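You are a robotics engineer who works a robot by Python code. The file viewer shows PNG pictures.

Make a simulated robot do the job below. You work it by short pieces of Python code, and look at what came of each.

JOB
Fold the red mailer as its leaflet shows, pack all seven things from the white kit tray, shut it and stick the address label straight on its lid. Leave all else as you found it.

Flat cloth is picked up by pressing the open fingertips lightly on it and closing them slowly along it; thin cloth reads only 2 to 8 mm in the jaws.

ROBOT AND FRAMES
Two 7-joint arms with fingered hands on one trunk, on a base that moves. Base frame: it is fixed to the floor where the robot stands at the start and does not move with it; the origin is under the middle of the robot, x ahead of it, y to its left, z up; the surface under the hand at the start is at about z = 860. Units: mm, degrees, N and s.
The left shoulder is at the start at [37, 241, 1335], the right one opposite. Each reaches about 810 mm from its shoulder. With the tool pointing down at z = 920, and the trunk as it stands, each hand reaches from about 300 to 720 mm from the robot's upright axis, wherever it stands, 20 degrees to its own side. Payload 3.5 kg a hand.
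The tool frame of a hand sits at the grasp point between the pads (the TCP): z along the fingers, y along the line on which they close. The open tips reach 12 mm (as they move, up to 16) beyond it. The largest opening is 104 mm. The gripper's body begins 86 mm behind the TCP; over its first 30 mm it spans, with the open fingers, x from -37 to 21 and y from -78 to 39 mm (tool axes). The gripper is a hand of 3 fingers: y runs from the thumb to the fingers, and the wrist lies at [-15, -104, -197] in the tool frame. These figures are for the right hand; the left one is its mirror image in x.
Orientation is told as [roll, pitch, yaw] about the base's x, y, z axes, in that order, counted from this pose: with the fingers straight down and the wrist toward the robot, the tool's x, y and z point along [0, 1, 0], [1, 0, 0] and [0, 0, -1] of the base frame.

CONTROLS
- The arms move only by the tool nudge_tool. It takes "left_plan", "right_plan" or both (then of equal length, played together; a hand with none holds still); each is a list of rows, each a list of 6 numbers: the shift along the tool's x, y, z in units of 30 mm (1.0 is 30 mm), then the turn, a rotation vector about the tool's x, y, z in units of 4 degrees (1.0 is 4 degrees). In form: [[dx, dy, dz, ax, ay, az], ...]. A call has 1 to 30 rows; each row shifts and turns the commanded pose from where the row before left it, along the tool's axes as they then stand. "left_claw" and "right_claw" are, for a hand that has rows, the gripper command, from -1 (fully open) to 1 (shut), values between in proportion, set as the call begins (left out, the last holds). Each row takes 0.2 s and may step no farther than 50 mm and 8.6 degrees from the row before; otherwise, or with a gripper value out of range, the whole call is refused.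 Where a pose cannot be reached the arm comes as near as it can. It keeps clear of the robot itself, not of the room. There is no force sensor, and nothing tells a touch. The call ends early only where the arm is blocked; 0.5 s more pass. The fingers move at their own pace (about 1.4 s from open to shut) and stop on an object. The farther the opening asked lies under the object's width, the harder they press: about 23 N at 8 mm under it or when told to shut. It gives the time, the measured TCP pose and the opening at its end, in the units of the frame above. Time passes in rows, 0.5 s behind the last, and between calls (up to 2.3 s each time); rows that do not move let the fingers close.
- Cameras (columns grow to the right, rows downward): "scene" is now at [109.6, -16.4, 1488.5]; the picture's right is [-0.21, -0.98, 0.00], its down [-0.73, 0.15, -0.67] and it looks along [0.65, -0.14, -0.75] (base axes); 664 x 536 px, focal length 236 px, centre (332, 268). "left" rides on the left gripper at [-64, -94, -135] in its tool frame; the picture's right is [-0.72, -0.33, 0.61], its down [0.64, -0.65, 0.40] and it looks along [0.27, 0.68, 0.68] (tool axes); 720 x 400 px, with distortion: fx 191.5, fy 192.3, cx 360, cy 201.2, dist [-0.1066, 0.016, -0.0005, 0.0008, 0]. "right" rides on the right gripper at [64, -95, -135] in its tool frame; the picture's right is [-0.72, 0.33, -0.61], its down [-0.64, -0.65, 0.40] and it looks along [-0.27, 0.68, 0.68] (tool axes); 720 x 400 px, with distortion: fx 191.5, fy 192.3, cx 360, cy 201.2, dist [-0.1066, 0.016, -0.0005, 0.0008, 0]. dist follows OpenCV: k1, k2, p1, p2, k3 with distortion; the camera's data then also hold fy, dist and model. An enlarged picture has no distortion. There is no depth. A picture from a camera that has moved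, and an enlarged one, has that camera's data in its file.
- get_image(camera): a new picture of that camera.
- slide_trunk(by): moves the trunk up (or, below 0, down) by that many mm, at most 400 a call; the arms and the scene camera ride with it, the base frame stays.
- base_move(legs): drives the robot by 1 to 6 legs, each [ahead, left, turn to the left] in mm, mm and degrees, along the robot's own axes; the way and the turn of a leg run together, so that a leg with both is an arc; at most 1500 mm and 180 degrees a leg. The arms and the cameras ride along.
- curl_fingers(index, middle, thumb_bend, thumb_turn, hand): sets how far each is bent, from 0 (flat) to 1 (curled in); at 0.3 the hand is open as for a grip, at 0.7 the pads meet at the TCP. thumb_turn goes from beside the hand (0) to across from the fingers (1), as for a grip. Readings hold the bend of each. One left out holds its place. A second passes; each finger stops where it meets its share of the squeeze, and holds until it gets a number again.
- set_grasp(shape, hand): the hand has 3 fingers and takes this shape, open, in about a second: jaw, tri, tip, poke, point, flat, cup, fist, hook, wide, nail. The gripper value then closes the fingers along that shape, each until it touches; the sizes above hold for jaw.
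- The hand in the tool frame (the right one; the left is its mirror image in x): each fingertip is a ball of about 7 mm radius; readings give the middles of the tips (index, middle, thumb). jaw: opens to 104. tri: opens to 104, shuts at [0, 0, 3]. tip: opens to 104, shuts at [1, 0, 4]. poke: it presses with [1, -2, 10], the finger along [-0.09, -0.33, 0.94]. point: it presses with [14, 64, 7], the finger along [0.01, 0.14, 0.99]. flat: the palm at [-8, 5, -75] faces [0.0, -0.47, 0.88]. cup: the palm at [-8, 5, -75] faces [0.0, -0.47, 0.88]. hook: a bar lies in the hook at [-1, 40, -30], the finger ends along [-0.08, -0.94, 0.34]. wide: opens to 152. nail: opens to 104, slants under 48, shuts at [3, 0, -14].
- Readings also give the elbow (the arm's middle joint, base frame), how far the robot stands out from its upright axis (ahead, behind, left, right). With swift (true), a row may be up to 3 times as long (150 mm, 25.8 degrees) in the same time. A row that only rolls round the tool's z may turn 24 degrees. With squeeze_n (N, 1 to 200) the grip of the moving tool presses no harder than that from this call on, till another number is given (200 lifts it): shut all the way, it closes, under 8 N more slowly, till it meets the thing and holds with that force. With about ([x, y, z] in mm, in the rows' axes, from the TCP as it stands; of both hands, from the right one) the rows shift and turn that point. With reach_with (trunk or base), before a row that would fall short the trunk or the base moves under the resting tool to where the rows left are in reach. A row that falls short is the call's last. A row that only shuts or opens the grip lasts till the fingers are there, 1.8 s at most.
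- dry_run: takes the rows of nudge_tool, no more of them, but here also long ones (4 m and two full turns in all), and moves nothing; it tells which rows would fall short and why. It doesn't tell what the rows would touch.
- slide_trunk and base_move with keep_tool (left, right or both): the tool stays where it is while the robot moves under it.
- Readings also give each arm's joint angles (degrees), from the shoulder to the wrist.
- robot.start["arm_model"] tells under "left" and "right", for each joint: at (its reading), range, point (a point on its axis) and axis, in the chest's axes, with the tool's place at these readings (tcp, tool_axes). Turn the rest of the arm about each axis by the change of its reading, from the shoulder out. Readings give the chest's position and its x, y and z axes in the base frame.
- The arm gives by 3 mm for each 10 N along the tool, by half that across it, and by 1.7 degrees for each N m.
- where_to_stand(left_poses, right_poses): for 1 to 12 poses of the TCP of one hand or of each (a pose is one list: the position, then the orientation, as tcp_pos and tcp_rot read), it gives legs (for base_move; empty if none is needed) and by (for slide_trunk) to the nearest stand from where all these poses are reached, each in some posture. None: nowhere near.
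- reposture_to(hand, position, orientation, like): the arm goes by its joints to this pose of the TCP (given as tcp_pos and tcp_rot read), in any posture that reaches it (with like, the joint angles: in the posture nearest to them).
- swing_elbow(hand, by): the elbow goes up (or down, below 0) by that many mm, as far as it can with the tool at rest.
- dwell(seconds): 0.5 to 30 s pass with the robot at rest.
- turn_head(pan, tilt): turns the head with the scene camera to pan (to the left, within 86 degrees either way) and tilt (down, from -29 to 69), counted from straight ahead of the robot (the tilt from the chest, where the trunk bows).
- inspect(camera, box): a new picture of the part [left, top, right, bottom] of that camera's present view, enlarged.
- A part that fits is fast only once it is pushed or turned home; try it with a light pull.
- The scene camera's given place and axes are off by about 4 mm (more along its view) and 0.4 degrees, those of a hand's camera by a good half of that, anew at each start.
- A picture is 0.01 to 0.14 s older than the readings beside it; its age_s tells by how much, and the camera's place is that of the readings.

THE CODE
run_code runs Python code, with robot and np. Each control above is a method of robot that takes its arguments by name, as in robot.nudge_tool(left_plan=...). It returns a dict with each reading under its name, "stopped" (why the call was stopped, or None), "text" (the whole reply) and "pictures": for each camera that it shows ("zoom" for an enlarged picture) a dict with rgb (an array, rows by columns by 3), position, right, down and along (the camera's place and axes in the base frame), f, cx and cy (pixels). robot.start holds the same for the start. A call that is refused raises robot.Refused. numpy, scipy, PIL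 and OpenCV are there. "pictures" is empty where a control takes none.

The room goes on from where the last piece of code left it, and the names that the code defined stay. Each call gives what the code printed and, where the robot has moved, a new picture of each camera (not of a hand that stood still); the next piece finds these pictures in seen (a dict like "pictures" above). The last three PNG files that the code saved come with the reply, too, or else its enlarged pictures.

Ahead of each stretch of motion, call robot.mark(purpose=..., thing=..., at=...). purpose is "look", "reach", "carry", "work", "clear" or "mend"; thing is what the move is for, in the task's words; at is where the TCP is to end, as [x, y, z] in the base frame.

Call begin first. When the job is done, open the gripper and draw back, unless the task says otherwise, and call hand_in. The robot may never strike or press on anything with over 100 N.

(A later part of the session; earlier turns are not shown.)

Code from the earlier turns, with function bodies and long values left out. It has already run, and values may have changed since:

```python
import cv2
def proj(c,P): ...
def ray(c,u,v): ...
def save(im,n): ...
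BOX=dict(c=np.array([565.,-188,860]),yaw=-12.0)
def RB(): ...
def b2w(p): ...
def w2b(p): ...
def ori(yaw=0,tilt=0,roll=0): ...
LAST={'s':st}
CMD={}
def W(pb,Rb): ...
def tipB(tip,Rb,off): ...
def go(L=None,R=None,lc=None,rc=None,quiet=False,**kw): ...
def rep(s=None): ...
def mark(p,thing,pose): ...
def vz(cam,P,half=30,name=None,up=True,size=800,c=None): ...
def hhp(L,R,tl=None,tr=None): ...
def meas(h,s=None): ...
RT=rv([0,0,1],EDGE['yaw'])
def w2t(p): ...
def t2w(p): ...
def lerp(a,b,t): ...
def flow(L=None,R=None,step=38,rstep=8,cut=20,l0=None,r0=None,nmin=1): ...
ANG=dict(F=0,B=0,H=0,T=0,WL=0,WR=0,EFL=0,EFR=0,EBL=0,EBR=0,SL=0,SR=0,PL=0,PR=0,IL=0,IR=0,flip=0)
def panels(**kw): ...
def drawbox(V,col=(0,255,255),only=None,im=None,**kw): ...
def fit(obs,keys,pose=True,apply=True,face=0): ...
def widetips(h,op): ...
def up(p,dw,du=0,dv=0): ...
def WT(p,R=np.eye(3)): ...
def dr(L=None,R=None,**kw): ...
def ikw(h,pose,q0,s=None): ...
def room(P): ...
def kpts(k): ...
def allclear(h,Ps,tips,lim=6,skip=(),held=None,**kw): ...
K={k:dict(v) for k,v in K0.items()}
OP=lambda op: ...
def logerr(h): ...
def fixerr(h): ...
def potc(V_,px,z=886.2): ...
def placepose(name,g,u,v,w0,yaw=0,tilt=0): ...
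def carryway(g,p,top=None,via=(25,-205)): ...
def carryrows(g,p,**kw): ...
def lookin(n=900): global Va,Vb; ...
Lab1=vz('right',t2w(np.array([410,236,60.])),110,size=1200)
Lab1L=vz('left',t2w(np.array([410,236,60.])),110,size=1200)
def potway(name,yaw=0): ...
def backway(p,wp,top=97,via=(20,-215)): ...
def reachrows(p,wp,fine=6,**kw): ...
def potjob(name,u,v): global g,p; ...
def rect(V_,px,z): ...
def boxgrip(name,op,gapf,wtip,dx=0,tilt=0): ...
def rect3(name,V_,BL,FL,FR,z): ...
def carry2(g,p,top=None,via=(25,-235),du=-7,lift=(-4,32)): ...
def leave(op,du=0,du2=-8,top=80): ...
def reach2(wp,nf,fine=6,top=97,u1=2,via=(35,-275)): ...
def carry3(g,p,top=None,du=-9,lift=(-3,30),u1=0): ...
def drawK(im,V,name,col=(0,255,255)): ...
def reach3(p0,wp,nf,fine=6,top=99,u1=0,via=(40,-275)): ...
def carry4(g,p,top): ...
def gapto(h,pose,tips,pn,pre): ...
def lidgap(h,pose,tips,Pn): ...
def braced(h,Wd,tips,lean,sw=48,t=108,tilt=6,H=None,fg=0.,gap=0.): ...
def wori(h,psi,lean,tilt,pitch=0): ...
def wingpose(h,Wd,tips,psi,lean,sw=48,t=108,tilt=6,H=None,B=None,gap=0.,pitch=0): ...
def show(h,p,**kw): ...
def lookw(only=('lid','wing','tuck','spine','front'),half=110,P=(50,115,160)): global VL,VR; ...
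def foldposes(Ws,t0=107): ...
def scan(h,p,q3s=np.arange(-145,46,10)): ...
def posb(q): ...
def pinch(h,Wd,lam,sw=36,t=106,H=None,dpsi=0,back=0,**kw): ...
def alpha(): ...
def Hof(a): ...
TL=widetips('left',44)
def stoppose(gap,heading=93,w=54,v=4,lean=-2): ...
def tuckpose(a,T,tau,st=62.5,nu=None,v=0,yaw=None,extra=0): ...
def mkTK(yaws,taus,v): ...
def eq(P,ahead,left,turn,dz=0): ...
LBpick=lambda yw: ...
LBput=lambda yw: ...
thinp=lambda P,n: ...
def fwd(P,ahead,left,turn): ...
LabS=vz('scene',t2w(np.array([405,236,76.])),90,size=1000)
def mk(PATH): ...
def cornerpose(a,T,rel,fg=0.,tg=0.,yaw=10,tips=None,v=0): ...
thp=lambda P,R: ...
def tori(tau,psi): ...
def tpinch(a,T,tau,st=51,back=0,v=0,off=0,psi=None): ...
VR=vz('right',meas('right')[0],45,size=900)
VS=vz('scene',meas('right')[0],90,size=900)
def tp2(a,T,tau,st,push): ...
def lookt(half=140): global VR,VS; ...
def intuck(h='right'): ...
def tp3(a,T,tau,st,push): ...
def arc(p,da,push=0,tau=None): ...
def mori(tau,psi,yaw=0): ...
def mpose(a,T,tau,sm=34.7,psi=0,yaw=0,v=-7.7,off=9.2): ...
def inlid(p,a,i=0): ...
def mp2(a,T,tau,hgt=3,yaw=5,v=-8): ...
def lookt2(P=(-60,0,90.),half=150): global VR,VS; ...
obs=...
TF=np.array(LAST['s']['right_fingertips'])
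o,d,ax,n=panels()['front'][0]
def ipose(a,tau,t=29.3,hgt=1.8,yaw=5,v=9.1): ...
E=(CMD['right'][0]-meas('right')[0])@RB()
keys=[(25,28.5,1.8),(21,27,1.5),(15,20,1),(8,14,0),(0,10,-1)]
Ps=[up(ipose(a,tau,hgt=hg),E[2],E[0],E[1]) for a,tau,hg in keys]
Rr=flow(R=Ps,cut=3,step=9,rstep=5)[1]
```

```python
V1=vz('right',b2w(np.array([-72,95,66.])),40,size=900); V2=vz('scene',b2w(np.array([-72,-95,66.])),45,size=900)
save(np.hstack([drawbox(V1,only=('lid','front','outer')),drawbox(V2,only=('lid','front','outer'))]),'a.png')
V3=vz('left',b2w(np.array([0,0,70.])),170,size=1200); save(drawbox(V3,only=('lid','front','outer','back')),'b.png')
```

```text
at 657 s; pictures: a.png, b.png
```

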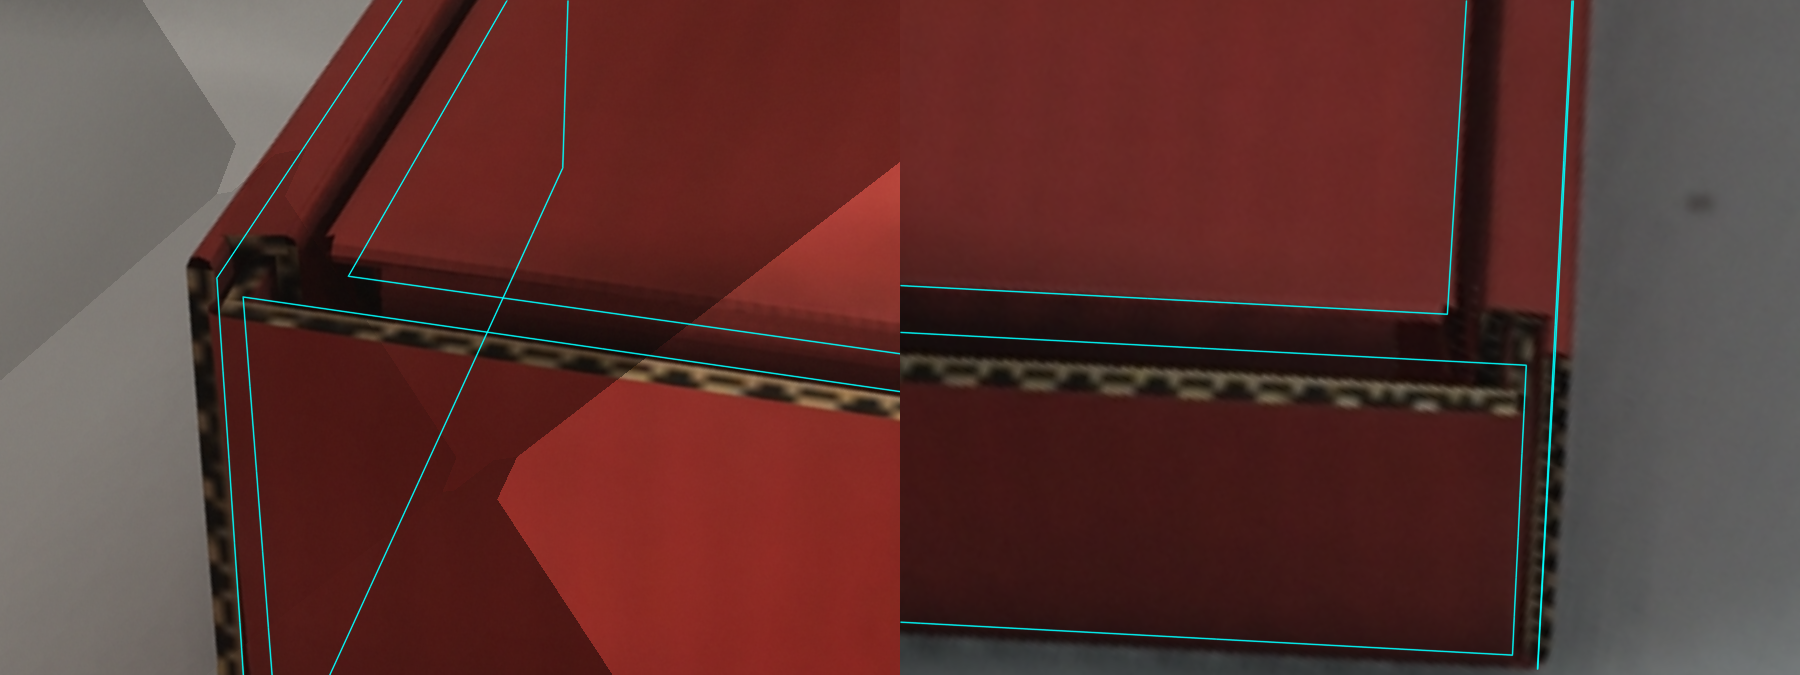

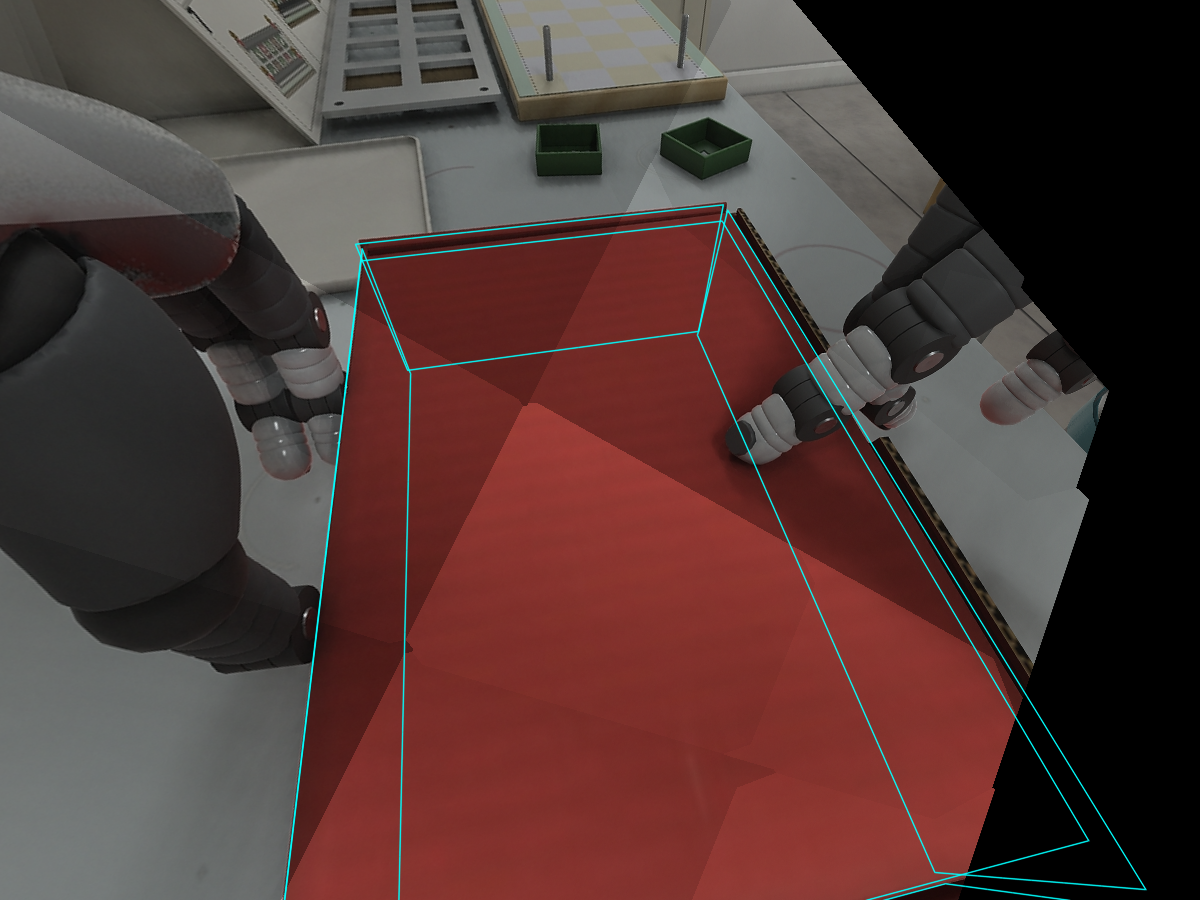

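```python
ANG['F']=85
p=up(CMD['right'],-5,0,0); mark('work','lid of the red mailer',p)
s=go(R=[lerp(CMD['right'],p,.5),p])
s=robot.dwell(seconds=10); LAST['s']=s; rep()
V1=vz('right',b2w(np.array([-72,95,66.])),40,size=900); V2=vz('scene',b2w(np.array([-72,-95,66.])),45,size=900)
save(np.hstack([drawbox(V1,only=('lid','front','outer')),drawbox(V2,only=('lid','front','outer'))]),'a.png')
```

```text
t 658.4 stopped None
L B [85.2  0.3 57. ] rpy [ -1.9   0.2 -85.2] err [-0.6  0.1 -1. ] [ 0.1 -0.1 -0.1] w 43.8 wide [0.53, 0.53, 0.52, 1.0] q [  51   23  -40   50 -102   70  112]
   tips [[-6.0, 29.1, 4.3], [10.9, 29.0, 3.8], [1.5, -29.8, 3.4]] B [[81.5, -29.1, 52.8], [98.4, -27.6, 52.7], [84.1, 30.2, 53.7]]
R B [-112.2   -1.4   56.1] rpy [  0.1 -10.6   5.1] err [-0.5  4.2  2.3] [ 0.2 -0.6  0.1] w 96.4 fingers [0.18, 0.67, 0.48, 1.0] q [ 37  -5 -86  88 -11 -79  73]
   tips [[7.0, 75.5, -4.3], [-6.1, 10.5, 4.0], [-1.2, -35.6, 3.1]] B [[-39.7, 12.1, 74.2], [-100.6, -6.5, 54.1], [-146.4, -5.6, 46.5]]
t 668.4 stopped None
L B [84.7 -0.1 57.1] rpy [ -2.    0.2 -85.1] err [-1.1 -0.4 -0.9] [0. 0. 0.] w 43.1 wide [0.53, 0.53, 0.55, 1.0] q [  51   23  -40   50 -102   70  112]
   tips [[-6.0, 29.1, 4.3], [10.9, 29.0, 3.8], [-0.3, -30.6, 2.8]] B [[81.1, -29.6, 52.9], [97.9, -28.1, 52.8], [81.7, 30.3, 54.4]]
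R B [-112.2   -3.    54.2] rpy [  0.  -10.3   5.1] err [-0.5  2.5  0.4] [ 0.  -0.3  0.1] w 92.8 fingers [0.24, 0.67, 0.48, 1.0] q [ 37  -5 -86  88 -11 -79  73]
   tips [[7.4, 71.0, -9.9], [-7.1, 11.7, 3.8], [-1.2, -35.6, 3.1]] B [[-45.1, 10.4, 76.6], [-99.5, -9.0, 52.6], [-146.5, -7.3, 44.8]]
at 668 s; pictures: scene, right, a.png
```

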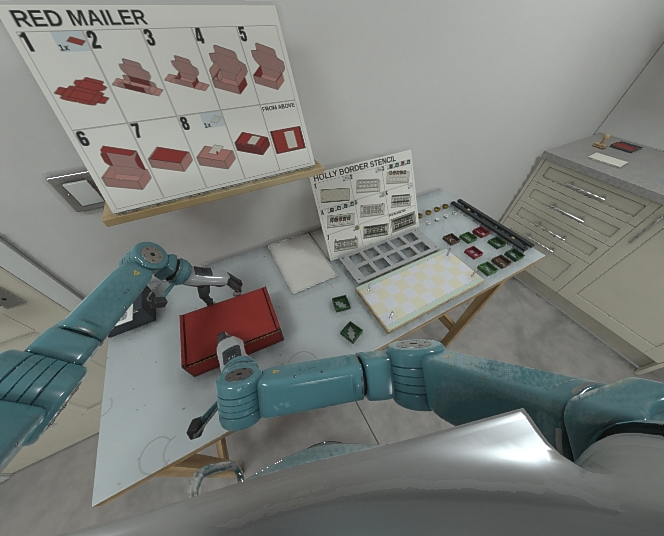

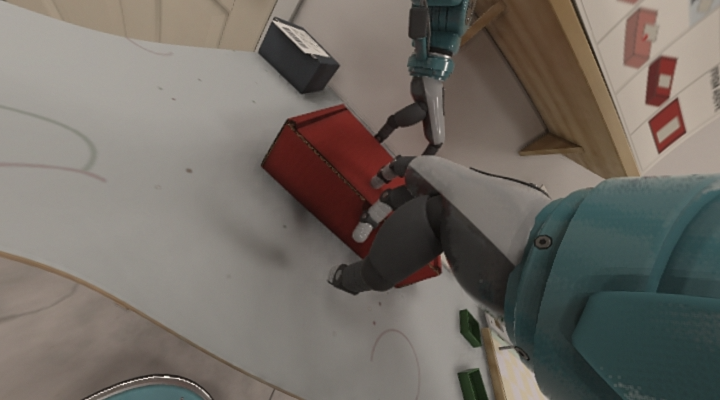

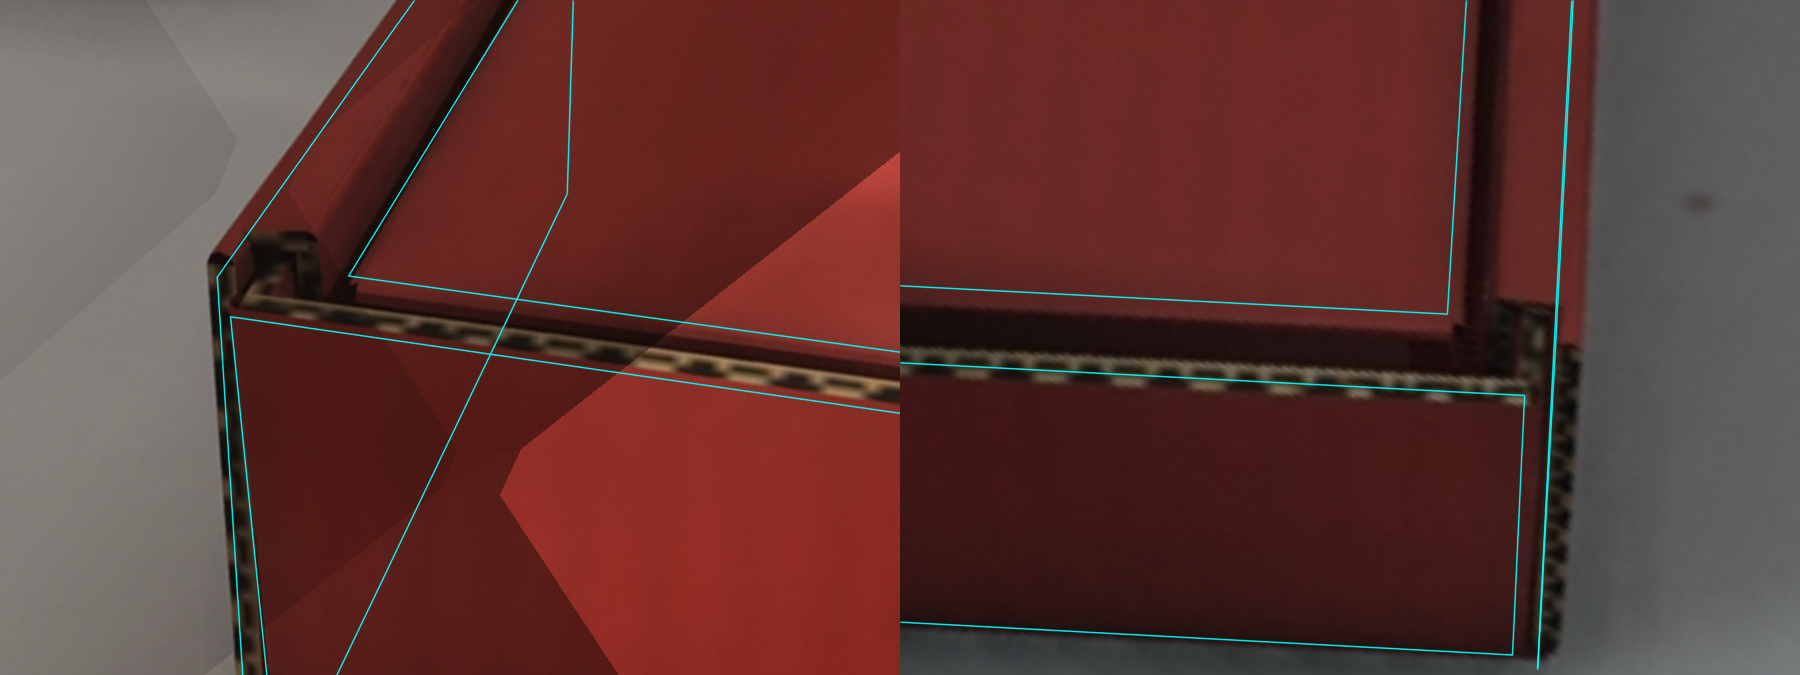

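```python
save(np.hstack([cv2.resize(Lab1['rgb'],(900,675)),cv2.resize(Lab1L['rgb'],(900,675))]),'a.png')
print(Lab1['rgb'].shape,Lab1L['rgb'].shape,LabS['rgb'].shape)
VLr=vz('right',t2w(np.array([410,236,76.])),110,size=900)
save(np.hstack([cv2.resize(LabS['rgb'],(900,675)),VLr['rgb']]),'b.png')
z=robot.inspect(camera='scene',box=[150,90,320,190]); save(z['pictures']['zoom']['rgb'],'c.png')
```

```text
(900, 1200, 3) (900, 1200, 3) (750, 1000, 3)
at 668 s; pictures: a.png, b.png, c.png
```

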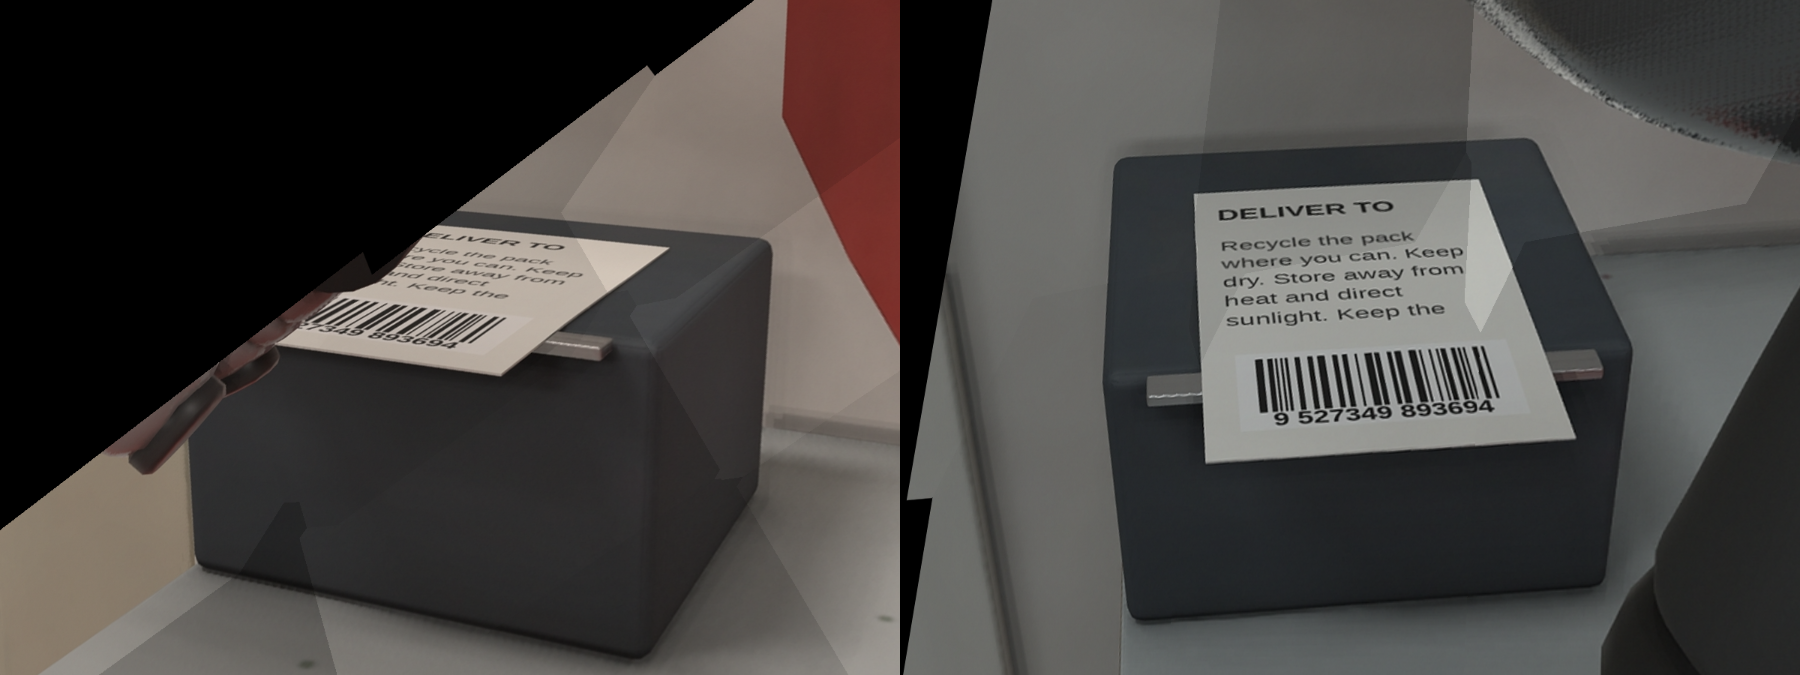

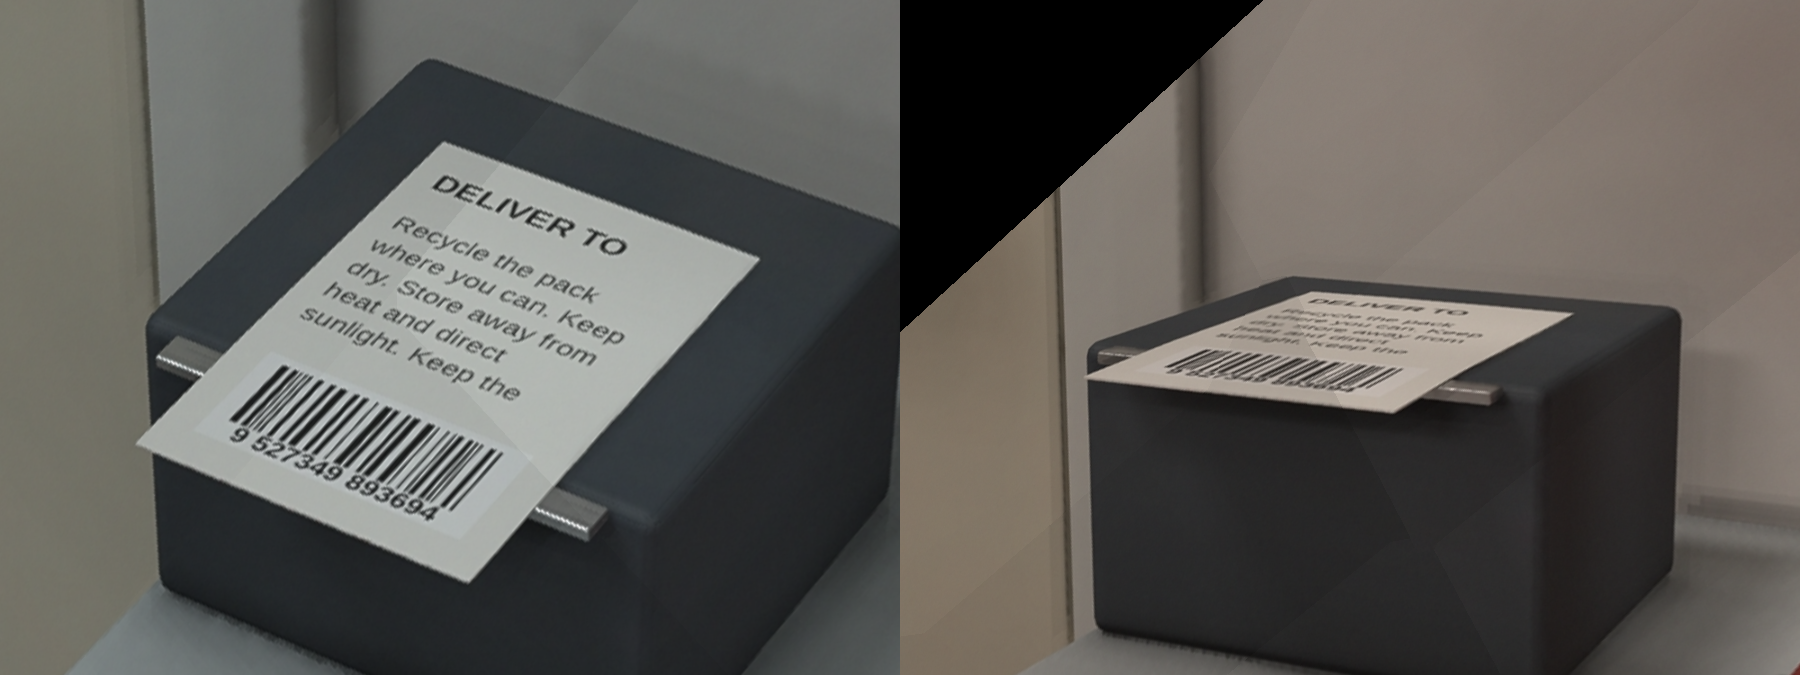

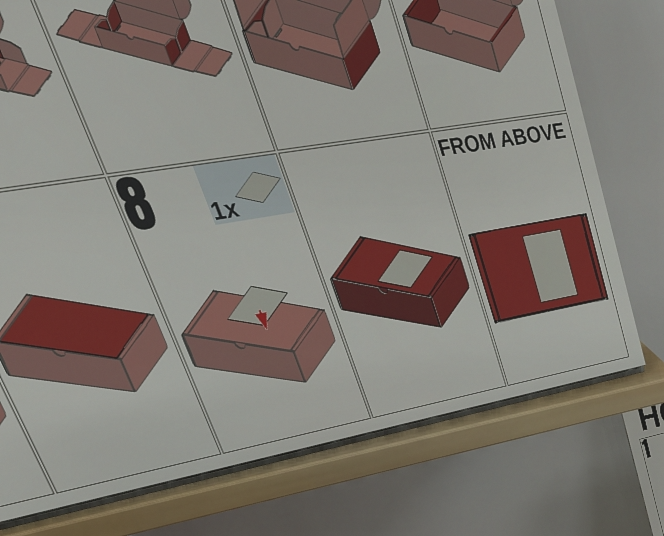

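```python
k=1/0.9
C={'BL':[(LabS,443*k,141*k),(VLr,408,292),(Lab1L,392,259)],'BR':[(LabS,760*k,259*k),(VLr,673,313),(Lab1L,772,239),(Lab1,892,331)],
'FR':[(LabS,469*k,582*k),(VLr,495,412),(Lab1L,901,584),(Lab1,669,499)],'FL':[(LabS,136*k,443*k),(VLr,187,376),(Lab1L,408,617)],
'barL':[(LabS,157*k,357*k),(VLr,198,352),(Lab1L,330,520)],'barR':[(LabS,588*k,530*k),(VLr,592,394),(Lab1L,937,490)]}
def tri2(obs):
    A=np.zeros((3,3)); b=np.zeros(3); Rs=[ray(V,x,y) for V,x,y in obs]
    for o,d in Rs: M=np.eye(3)-np.outer(d,d); A+=M; b+=M@o
    P=np.linalg.solve(A,b); return P,[round(float(np.linalg.norm(np.cross(P-o,d))),1) for o,d in Rs]
LC={}
for n_,o_ in C.items(): P,r=tri2(o_); LC[n_]=P; print(n_,w2t(P).round(1),r)
print(w2t(BOX['c']),BOX['yaw'],np.degrees(np.arctan2(RT[1,0],RT[0,0])))
p=up(CMD['right'],32,-4,0); mark('clear','lid of the red mailer',p)
s=go(R=[lerp(CMD['right'],p,t) for t in (.15,.45,1)])
V1=vz('right',b2w(np.array([-72,95,66.])),40,size=900); V2=vz('scene',b2w(np.array([-72,-95,66.])),45,size=900)
save(np.hstack([drawbox(V1,only=('lid','front','outer')),drawbox(V2,only=('lid','front','outer'))]),'a.png')
```

```text
BL [459.7 272.   75.9] [0.6, 0.6, 0.6]
BR [459.6 195.7  76. ] [0.5, 0.8, 0.5, 0.4]
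FR [345.9 195.8  75.1] [0.2, 0.7, 0.7, 0.1]
FL [346.3 271.6  75.2] [0.0, 1.1, 1.1]
barL [370.7 283.5  75.4] [0.6, 0.3, 0.5]
barR [370.4 184.   75. ] [0.1, 0.6, 0.6]
[225.  -24.9   0. ] -9.303479814035367 -6.15
t 669.7 stopped None
L B [84.9 -0.6 57.2] rpy [ -2.    0.2 -85.1] err [-0.9 -0.9 -0.8] [0. 0. 0.] w 42.4 wide [0.53, 0.53, 0.55, 1.0] q [  51   23  -40   50 -102   70  112]
   tips [[-6.0, 29.1, 4.3], [10.9, 29.0, 3.8], [-0.3, -30.6, 2.8]] B [[81.2, -30.1, 53.0], [98.1, -28.6, 52.9], [81.9, 29.8, 54.5]]
R B [-116.4   -5.5   84.9] rpy [ -0.  -10.1   4.9] err [-0.7  0.  -0.9] [ 0.  -0.1 -0.1] w 88.2 fingers [0.25, 0.65, 0.5, 1.0] q [ 40  -5 -86  94  -8 -85  73]
   tips [[6.7, 70.1, -9.0], [-6.6, 12.1, 3.9], [-0.9, -31.6, 3.3]] B [[-49.8, 6.9, 106.1], [-103.3, -11.0, 83.2], [-146.7, -9.0, 76.1]]
at 670 s; pictures: scene, right, a.png
```

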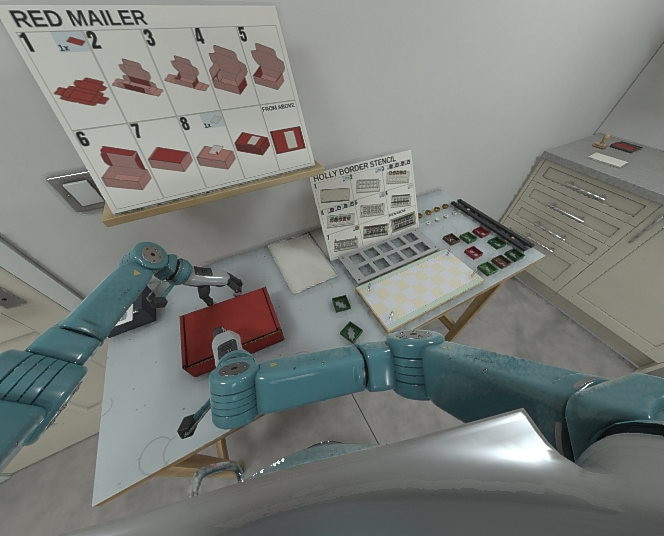

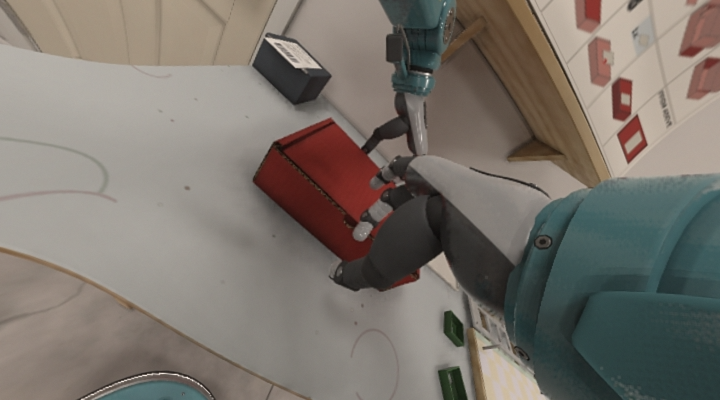

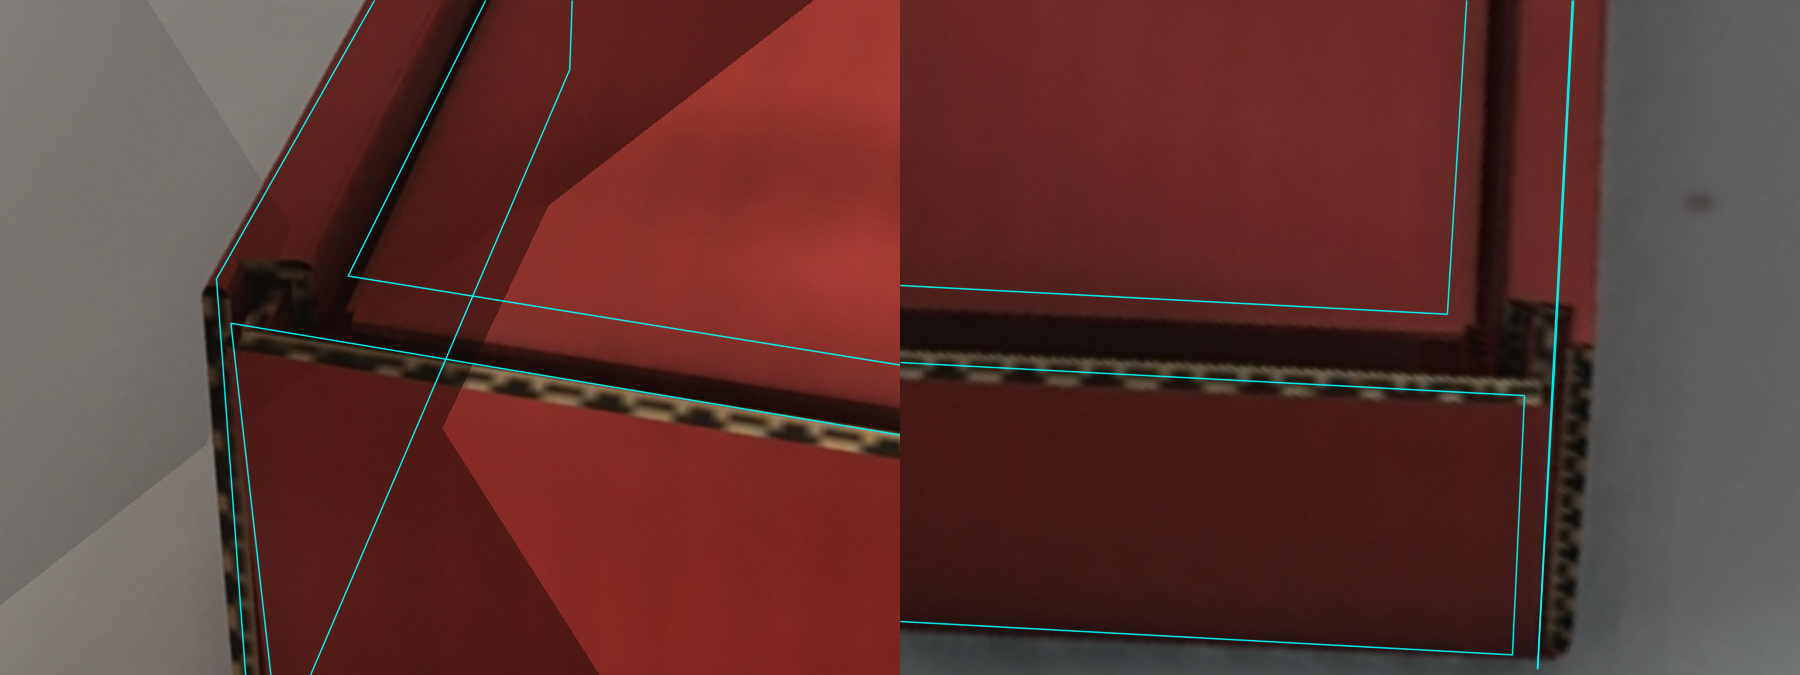

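```python
ANG['H']=Hof(-1.2); ANG['T']=88; ANG['F']=85
TAU=62
Lpre=WT((332,234,78),ori(0,TAU)); Lpick=WT((358,234,77.5),ori(0,TAU))
Lw=[W(np.array([93,25,66.]),ori(-85,9)),W(np.array([90,80,100.]),ori(-76,27)),W(np.array([68,170,112.]),ori(-46,44)),WT((305,228,88),ori(-8,59)),Lpre]
Rwait=W(np.array([15,-112,135.]),ori(85,12))
Rw=[W(np.array([-95,-30,125.]),ori(22,10)),Rwait]
Lr,Rr=flow(L=Lw,R=Rw,cut=18)
print(len(Lr),dr(L=Lr,R=Rr))
T30=widetips('left',34); T45=widetips('right',45)
print(allclear('left',Lr,TL,lim=14),allclear('right',Rr,TF,lim=14),allclear('right',Rr,T45,lim=14),hhp(Lr,Rr,TL,TF))
print(allclear('left',[Lpre,Lpick],T30,lim=14))
for h,P in (('left',Lr+[Lpick]),('right',Rr)):
    q=LAST['s'][h+'_joint angles']
    for p in P:
        r_=ikw(h,p,q); q=r_[0]; print(h,np.round(q),np.round(r_[1],2),w2t(p[0]).round(0),w2t(p[0]+p[1]@np.array([15*(1 if h=='left' else -1),-104,-197])).round(0))
print([k for k in K], [w2b(kpts(v)).mean(0).round() for v in K.values()])
```

```text
15 every row is in reach
{'back:thumbtip': (4.0, 2), 'lid:thumbtip': (5.0, 2), 'wingL:thumbtip': (8.7, 3), 'spineL:thumbtip': (6.3, 3), 'innerL:thumbtip': (7.6, 3), 'outerL:thumbtip': (6.1, 3)} {} {} (105.2, 'index', 'indextip', 1)
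{'disp:middletip': (10.0, 1)}
left [ 48.  26. -35.  50. -96.  69. 104.] 0.0 [317.  -9.  65.] [329. 120. 247.]
left [ 43.  30. -29.  53. -89.  69. 101.] 0.0 [319.  12.  76.] [321. 163. 241.]
left [ 38.  33. -23.  56. -83.  68.  98.] 0.0 [319.  33.  89.] [310. 202. 235.]
left [ 32.  35. -16.  60. -78.  67.  97.] 0.0 [318.  55.  99.] [292. 236. 226.]
left [ 24.  37. -10.  67. -74.  61.  97.] 0.0 [315.  75. 103.] [264. 261. 217.]
left [ 16.  37.  -4.  72. -72.  56.  97.] 0.0 [311.  96. 106.] [235. 281. 206.]
left [  9.  36.   3.  77. -69.  51.  96.] 0.0 [307. 116. 109.] [208. 296. 195.]
left [  3.  33.   9.  80. -67.  47.  94.] 0.0 [304. 136. 110.] [181. 307. 184.]
left [ -2.  30.  13.  83. -66.  43.  91.] 0.0 [303. 153. 108.] [157. 310. 171.]
left [ -4.  25.  18.  85. -66.  38.  87.] 0.0 [303. 168. 104.] [137. 308. 157.]
left [ -6.  19.  22.  86. -65.  35.  82.] 0.0 [304. 184. 100.] [119. 302. 142.]
left [ -6.  13.  26.  86. -63.  33.  76.] 0.0 [304. 199.  96.] [104. 294. 128.]
left [ -4.   7.  31.  85. -61.  32.  69.] 0.0 [305. 214.  92.] [ 94. 284. 113.]
left [ -1.   1.  37.  83. -59.  32.  60.] 0.0 [311. 227.  86.] [ 92. 270.  98.]
left [  7.  -4.  44.  76. -55.  35.  48.] 0.0 [332. 234.  78.] [109. 249.  79.]
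left [ 12.  -2.  44.  70. -55.  35.  46.] 0.0 [358. 234.  78.] [135. 249.  78.]
right [ 43.  -1. -85.  98.  -3. -82.  68.] 0.0 [115. -32.  98.] [-18. -64. 274.]
right [ 46.   2. -84. 101.   2. -78.  63.] 0.0 [121. -40. 110.] [ -9. -84. 286.]
right [ 48.   5. -83. 102.   7. -74.  59.] 0.0 [128. -48. 120.] [   2. -104.  296.]
right [ 51.   8. -82. 103.  13. -69.  54.] 0.0 [136. -56. 125.] [  16. -124.  300.]
right [ 53.  10. -82. 102.  18. -63.  48.] 0.0 [145. -63. 127.] [  31. -142.  302.]
right [ 56.  12. -83. 100.  25. -56.  42.] 0.0 [154. -71. 127.] [  48. -160.  302.]
right [ 59.  14. -84.  97.  32. -50.  35.] 0.0 [162. -78. 128.] [  65. -178.  303.]
right [ 62.  15. -85.  94.  42. -44.  26.] 0.0 [171. -85. 129.] [  83. -194.  303.]
right [ 65.  16. -87.  90.  53. -38.  14.] 0.0 [180. -93. 130.] [ 102. -210.  303.]
right [ 67.  16. -87.  85.  66. -36.  -1.] 0.0 [ 189. -100.  131.] [ 122. -224.  304.]
right [ 66.  15. -84.  80.  79. -37. -19.] 0.0 [ 198. -108.  132.] [ 143. -238.  304.]
right [ 65.  13. -80.  73.  89. -42. -35.] 0.0 [ 207. -115.  132.] [ 164. -250.  305.]
right [ 65.  10. -76.  66.  96. -48. -49.] 0.0 [ 216. -123.  133.] [ 185. -262.  305.]
right [ 65.   7. -73.  57. 102. -55. -61.] 0.0 [ 225. -130.  134.] [ 207. -272.  306.]
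right [ 67.   2. -71.  45. 106. -62. -73.] 0.01 [ 234. -138.  135.] [ 228. -281.  306.]
['red', 'green', 'brown', 'brushes', 'tape', 'daubers', 'stencils'] [array([-35.,  47.,  15.]), array([-36.,  -4.,  15.]), array([-35., -44.,  15.]), array([11., 22., 12.]), array([  7., -74.,  13.]), array([ 11., -73.,  34.]), array([-26.,  20.,  33.])]
at 670 s; pictures: scene
```

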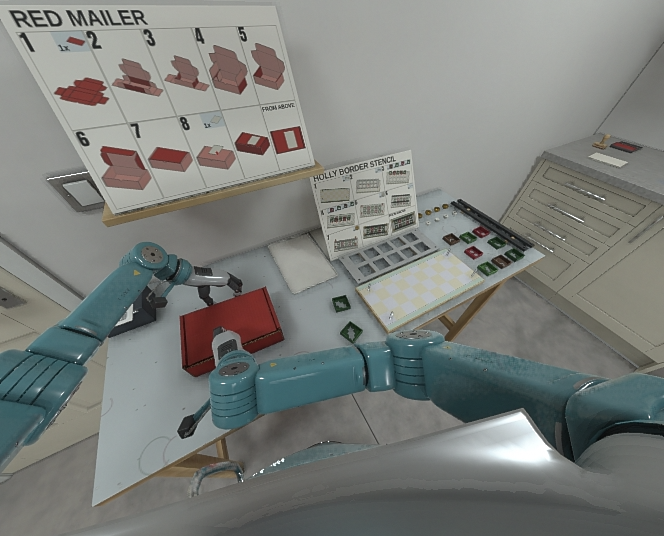

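```python
Lw=[W(np.array([97,20,70.]),ori(-85,9)),W(np.array([96,75,110.]),ori(-76,27)),W(np.array([72,165,126.]),ori(-46,44)),WT((305,226,92),ori(-8,59)),Lpre]
Rwait=W(np.array([10,-110,135.]),ori(78,10))
Rw=[W(np.array([-95,-30,125.]),ori(22,10)),Rwait]
Lr,Rr=flow(L=Lw,R=Rw,cut=18)
print(len(Lr),dr(L=Lr,R=Rr))
print(allclear('left',Lr,TL,lim=16),allclear('right',Rr,T45,lim=14),hhp(Lr,Rr,TL,T45))
Pp=[W(np.array([u,-20,w]),ori(85,0)) for u,w in ((45,100),(45,80),(-42,90),(-42,80))]
print(dr(R=Rr[::2]+[Rr[-1]]+Pp),allclear('right',Pp,T45,lim=14))
ok=allclear('left',Lr,TL,lim=7); print(ok)
if not ok:
    mark('reach','address label',Lr[-1])
    s=go(L=Lr,R=Rr,lc=OP(34),rc=OP(45))
    VLl=vz('left',t2w(np.array([385,234,75.])),80,size=900); VLs=vz('scene',t2w(np.array([385,234,75.])),100,size=900)
    def drawlab(V,C,im=None,col=(0,255,255)):
        im=V['rgb'].copy() if im is None else im
        uv=proj(V,np.array(list(C)+[C[0]])); cv2.polylines(im,[np.round(uv*8).astype(np.int32)],False,col,1,cv2.LINE_AA,3); return im
    C0=[LC[k] for k in ('BL','BR','FR','FL')]
    save(np.hstack([drawlab(VLl,C0),drawlab(VLs,C0)]),'a.png')
```

```text
15 every row is in reach
{'back:thumbtip': (7.8, 0), 'lid:thumbtip': (9.1, 0)} {} (138.1, 'cam', 'index', 0)
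right hand would fall short: row 10, 11 (row 10: joint 2 at its end (1 is at the shoulder); short by 40.0 mm and 5.0 degrees; another posture of the arm reaches the last pose; with reach_with the robot looks for a place from which the rows are in reach) {'back:middletip': (6.2, 1), 'lid:middletip': (-3.9, 1)}
{}
t 673.1 stopped None
L B [ 92.8 263.7  77.2] rpy [  0.2 -62.    3. ] err [ 0.2 -0.7 -0.8] [0.1 0.  0. ] w 32.8 wide [0.57, 0.57, 0.57, 1.0] q [  6  -4  42  75 -52  34  46]
   tips [[-5.1, 23.5, 4.3], [10.6, 23.8, 4.1], [0.0, -24.4, 3.4]] B [[107.9, 259.4, 95.9], [107.0, 275.1, 96.3], [84.4, 263.3, 54.1]]
R B [   8.5 -108.2  135. ] rpy [  0.3 -10.1  78.1] err [-1.5  1.8  0. ] [0.2 0.3 0.2] w 45.2 wide [0.52, 0.53, 0.52, 1.0] q [ 69   8 -79  57 105 -52 -58]
   tips [[6.2, 30.2, 3.8], [-11.3, 28.8, 4.2], [-0.5, -30.3, 2.8]] B [[8.6, -77.2, 136.6], [25.5, -82.0, 135.9], [2.9, -137.0, 126.9]]
at 673 s; pictures: scene, right, left, a.png
```

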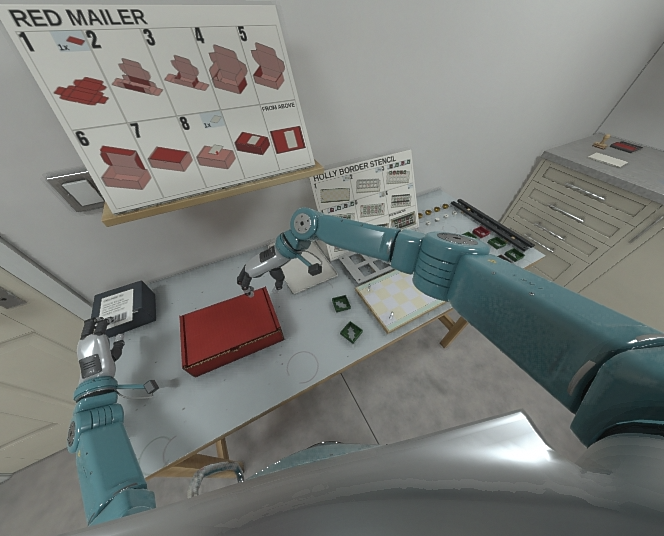

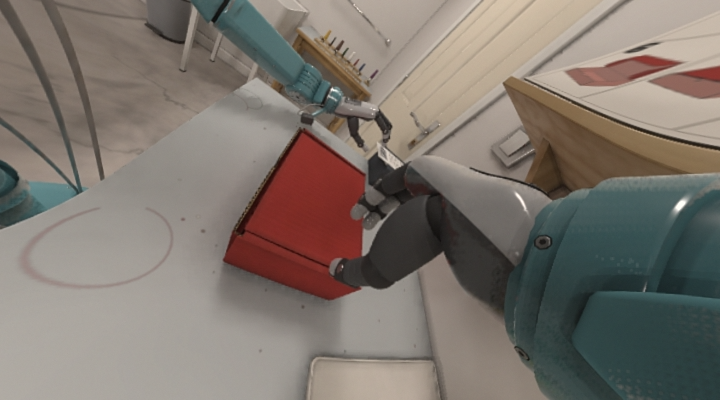

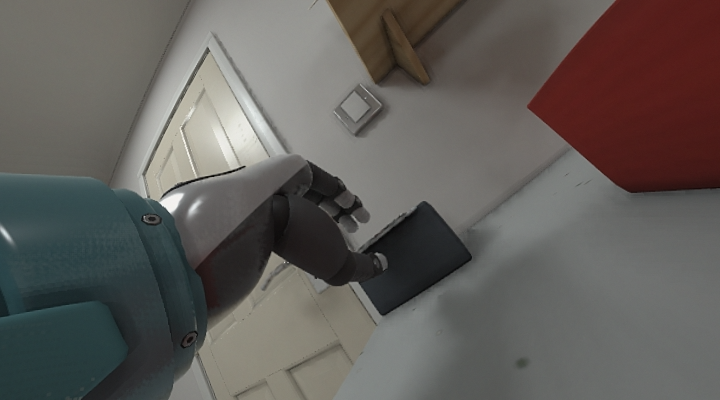

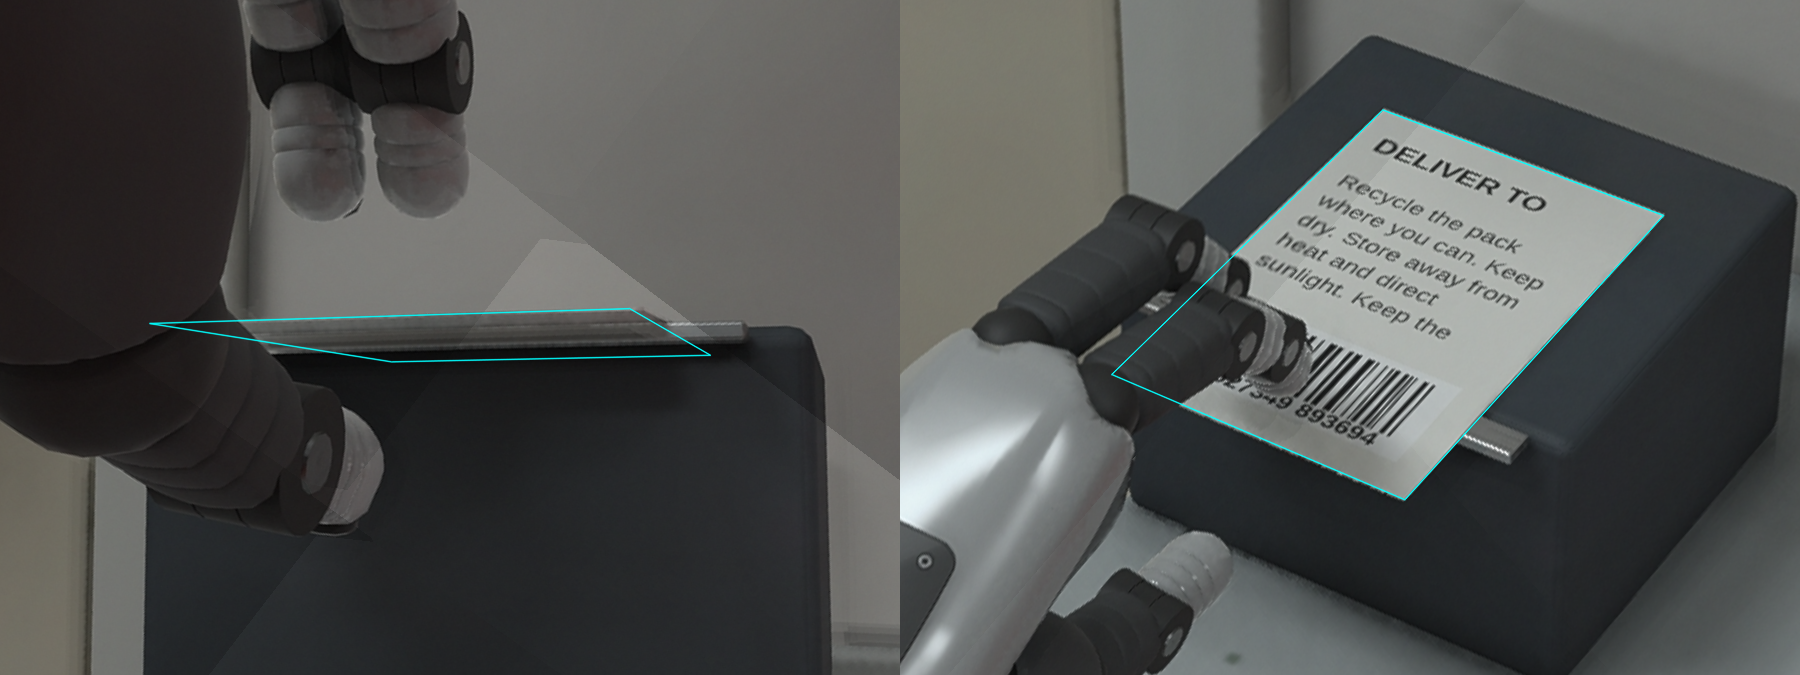

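```python
Lpick=WT((358,234,78),ori(0,TAU))
mark('reach','address label',Lpick)
s=go(L=[lerp(CMD['left'],Lpick,t) for t in (.6,1)],quiet=True)
s=go(L=[Lpick],lc=1,squeeze_n=10)
VLl=vz('left',t2w(np.array([385,234,75.])),80,size=900); VLs=vz('scene',t2w(np.array([385,234,75.])),100,size=900)
save(np.hstack([drawlab(VLl,C0),drawlab(VLs,C0)]),'a.png')
```

```text
t 675.8 stopped None
L B [118.7 264.6  78.2] rpy [ -0.  -62.2   3.2] err [ 0.2 -1.2  0.2] [ 0.  -0.2  0. ] w 0.1 wide [0.69, 0.7, 0.7, 1.0] q [ 10   0  40  69 -48  33  42]
   tips [[-6.0, 5.7, 5.6], [11.5, 6.9, 3.1], [0.5, -8.6, 2.9]] B [[126.7, 259.1, 80.6], [124.0, 276.5, 82.9], [117.3, 265.1, 69.2]]
R B [   8.7 -108.6  134.5] rpy [  0.2 -10.   78. ] err [-1.3  1.4 -0.5] [0.  0.2 0. ] w 45.2 wide [0.52, 0.53, 0.52, 1.0] q [ 68   7 -79  57 105 -52 -58]
   tips [[6.2, 30.2, 3.8], [-11.3, 28.8, 4.2], [-0.5, -30.3, 2.8]] B [[9.0, -77.5, 136.0], [25.8, -82.4, 135.3], [3.1, -137.4, 126.5]]
at 676 s; pictures: scene, left, a.png
```

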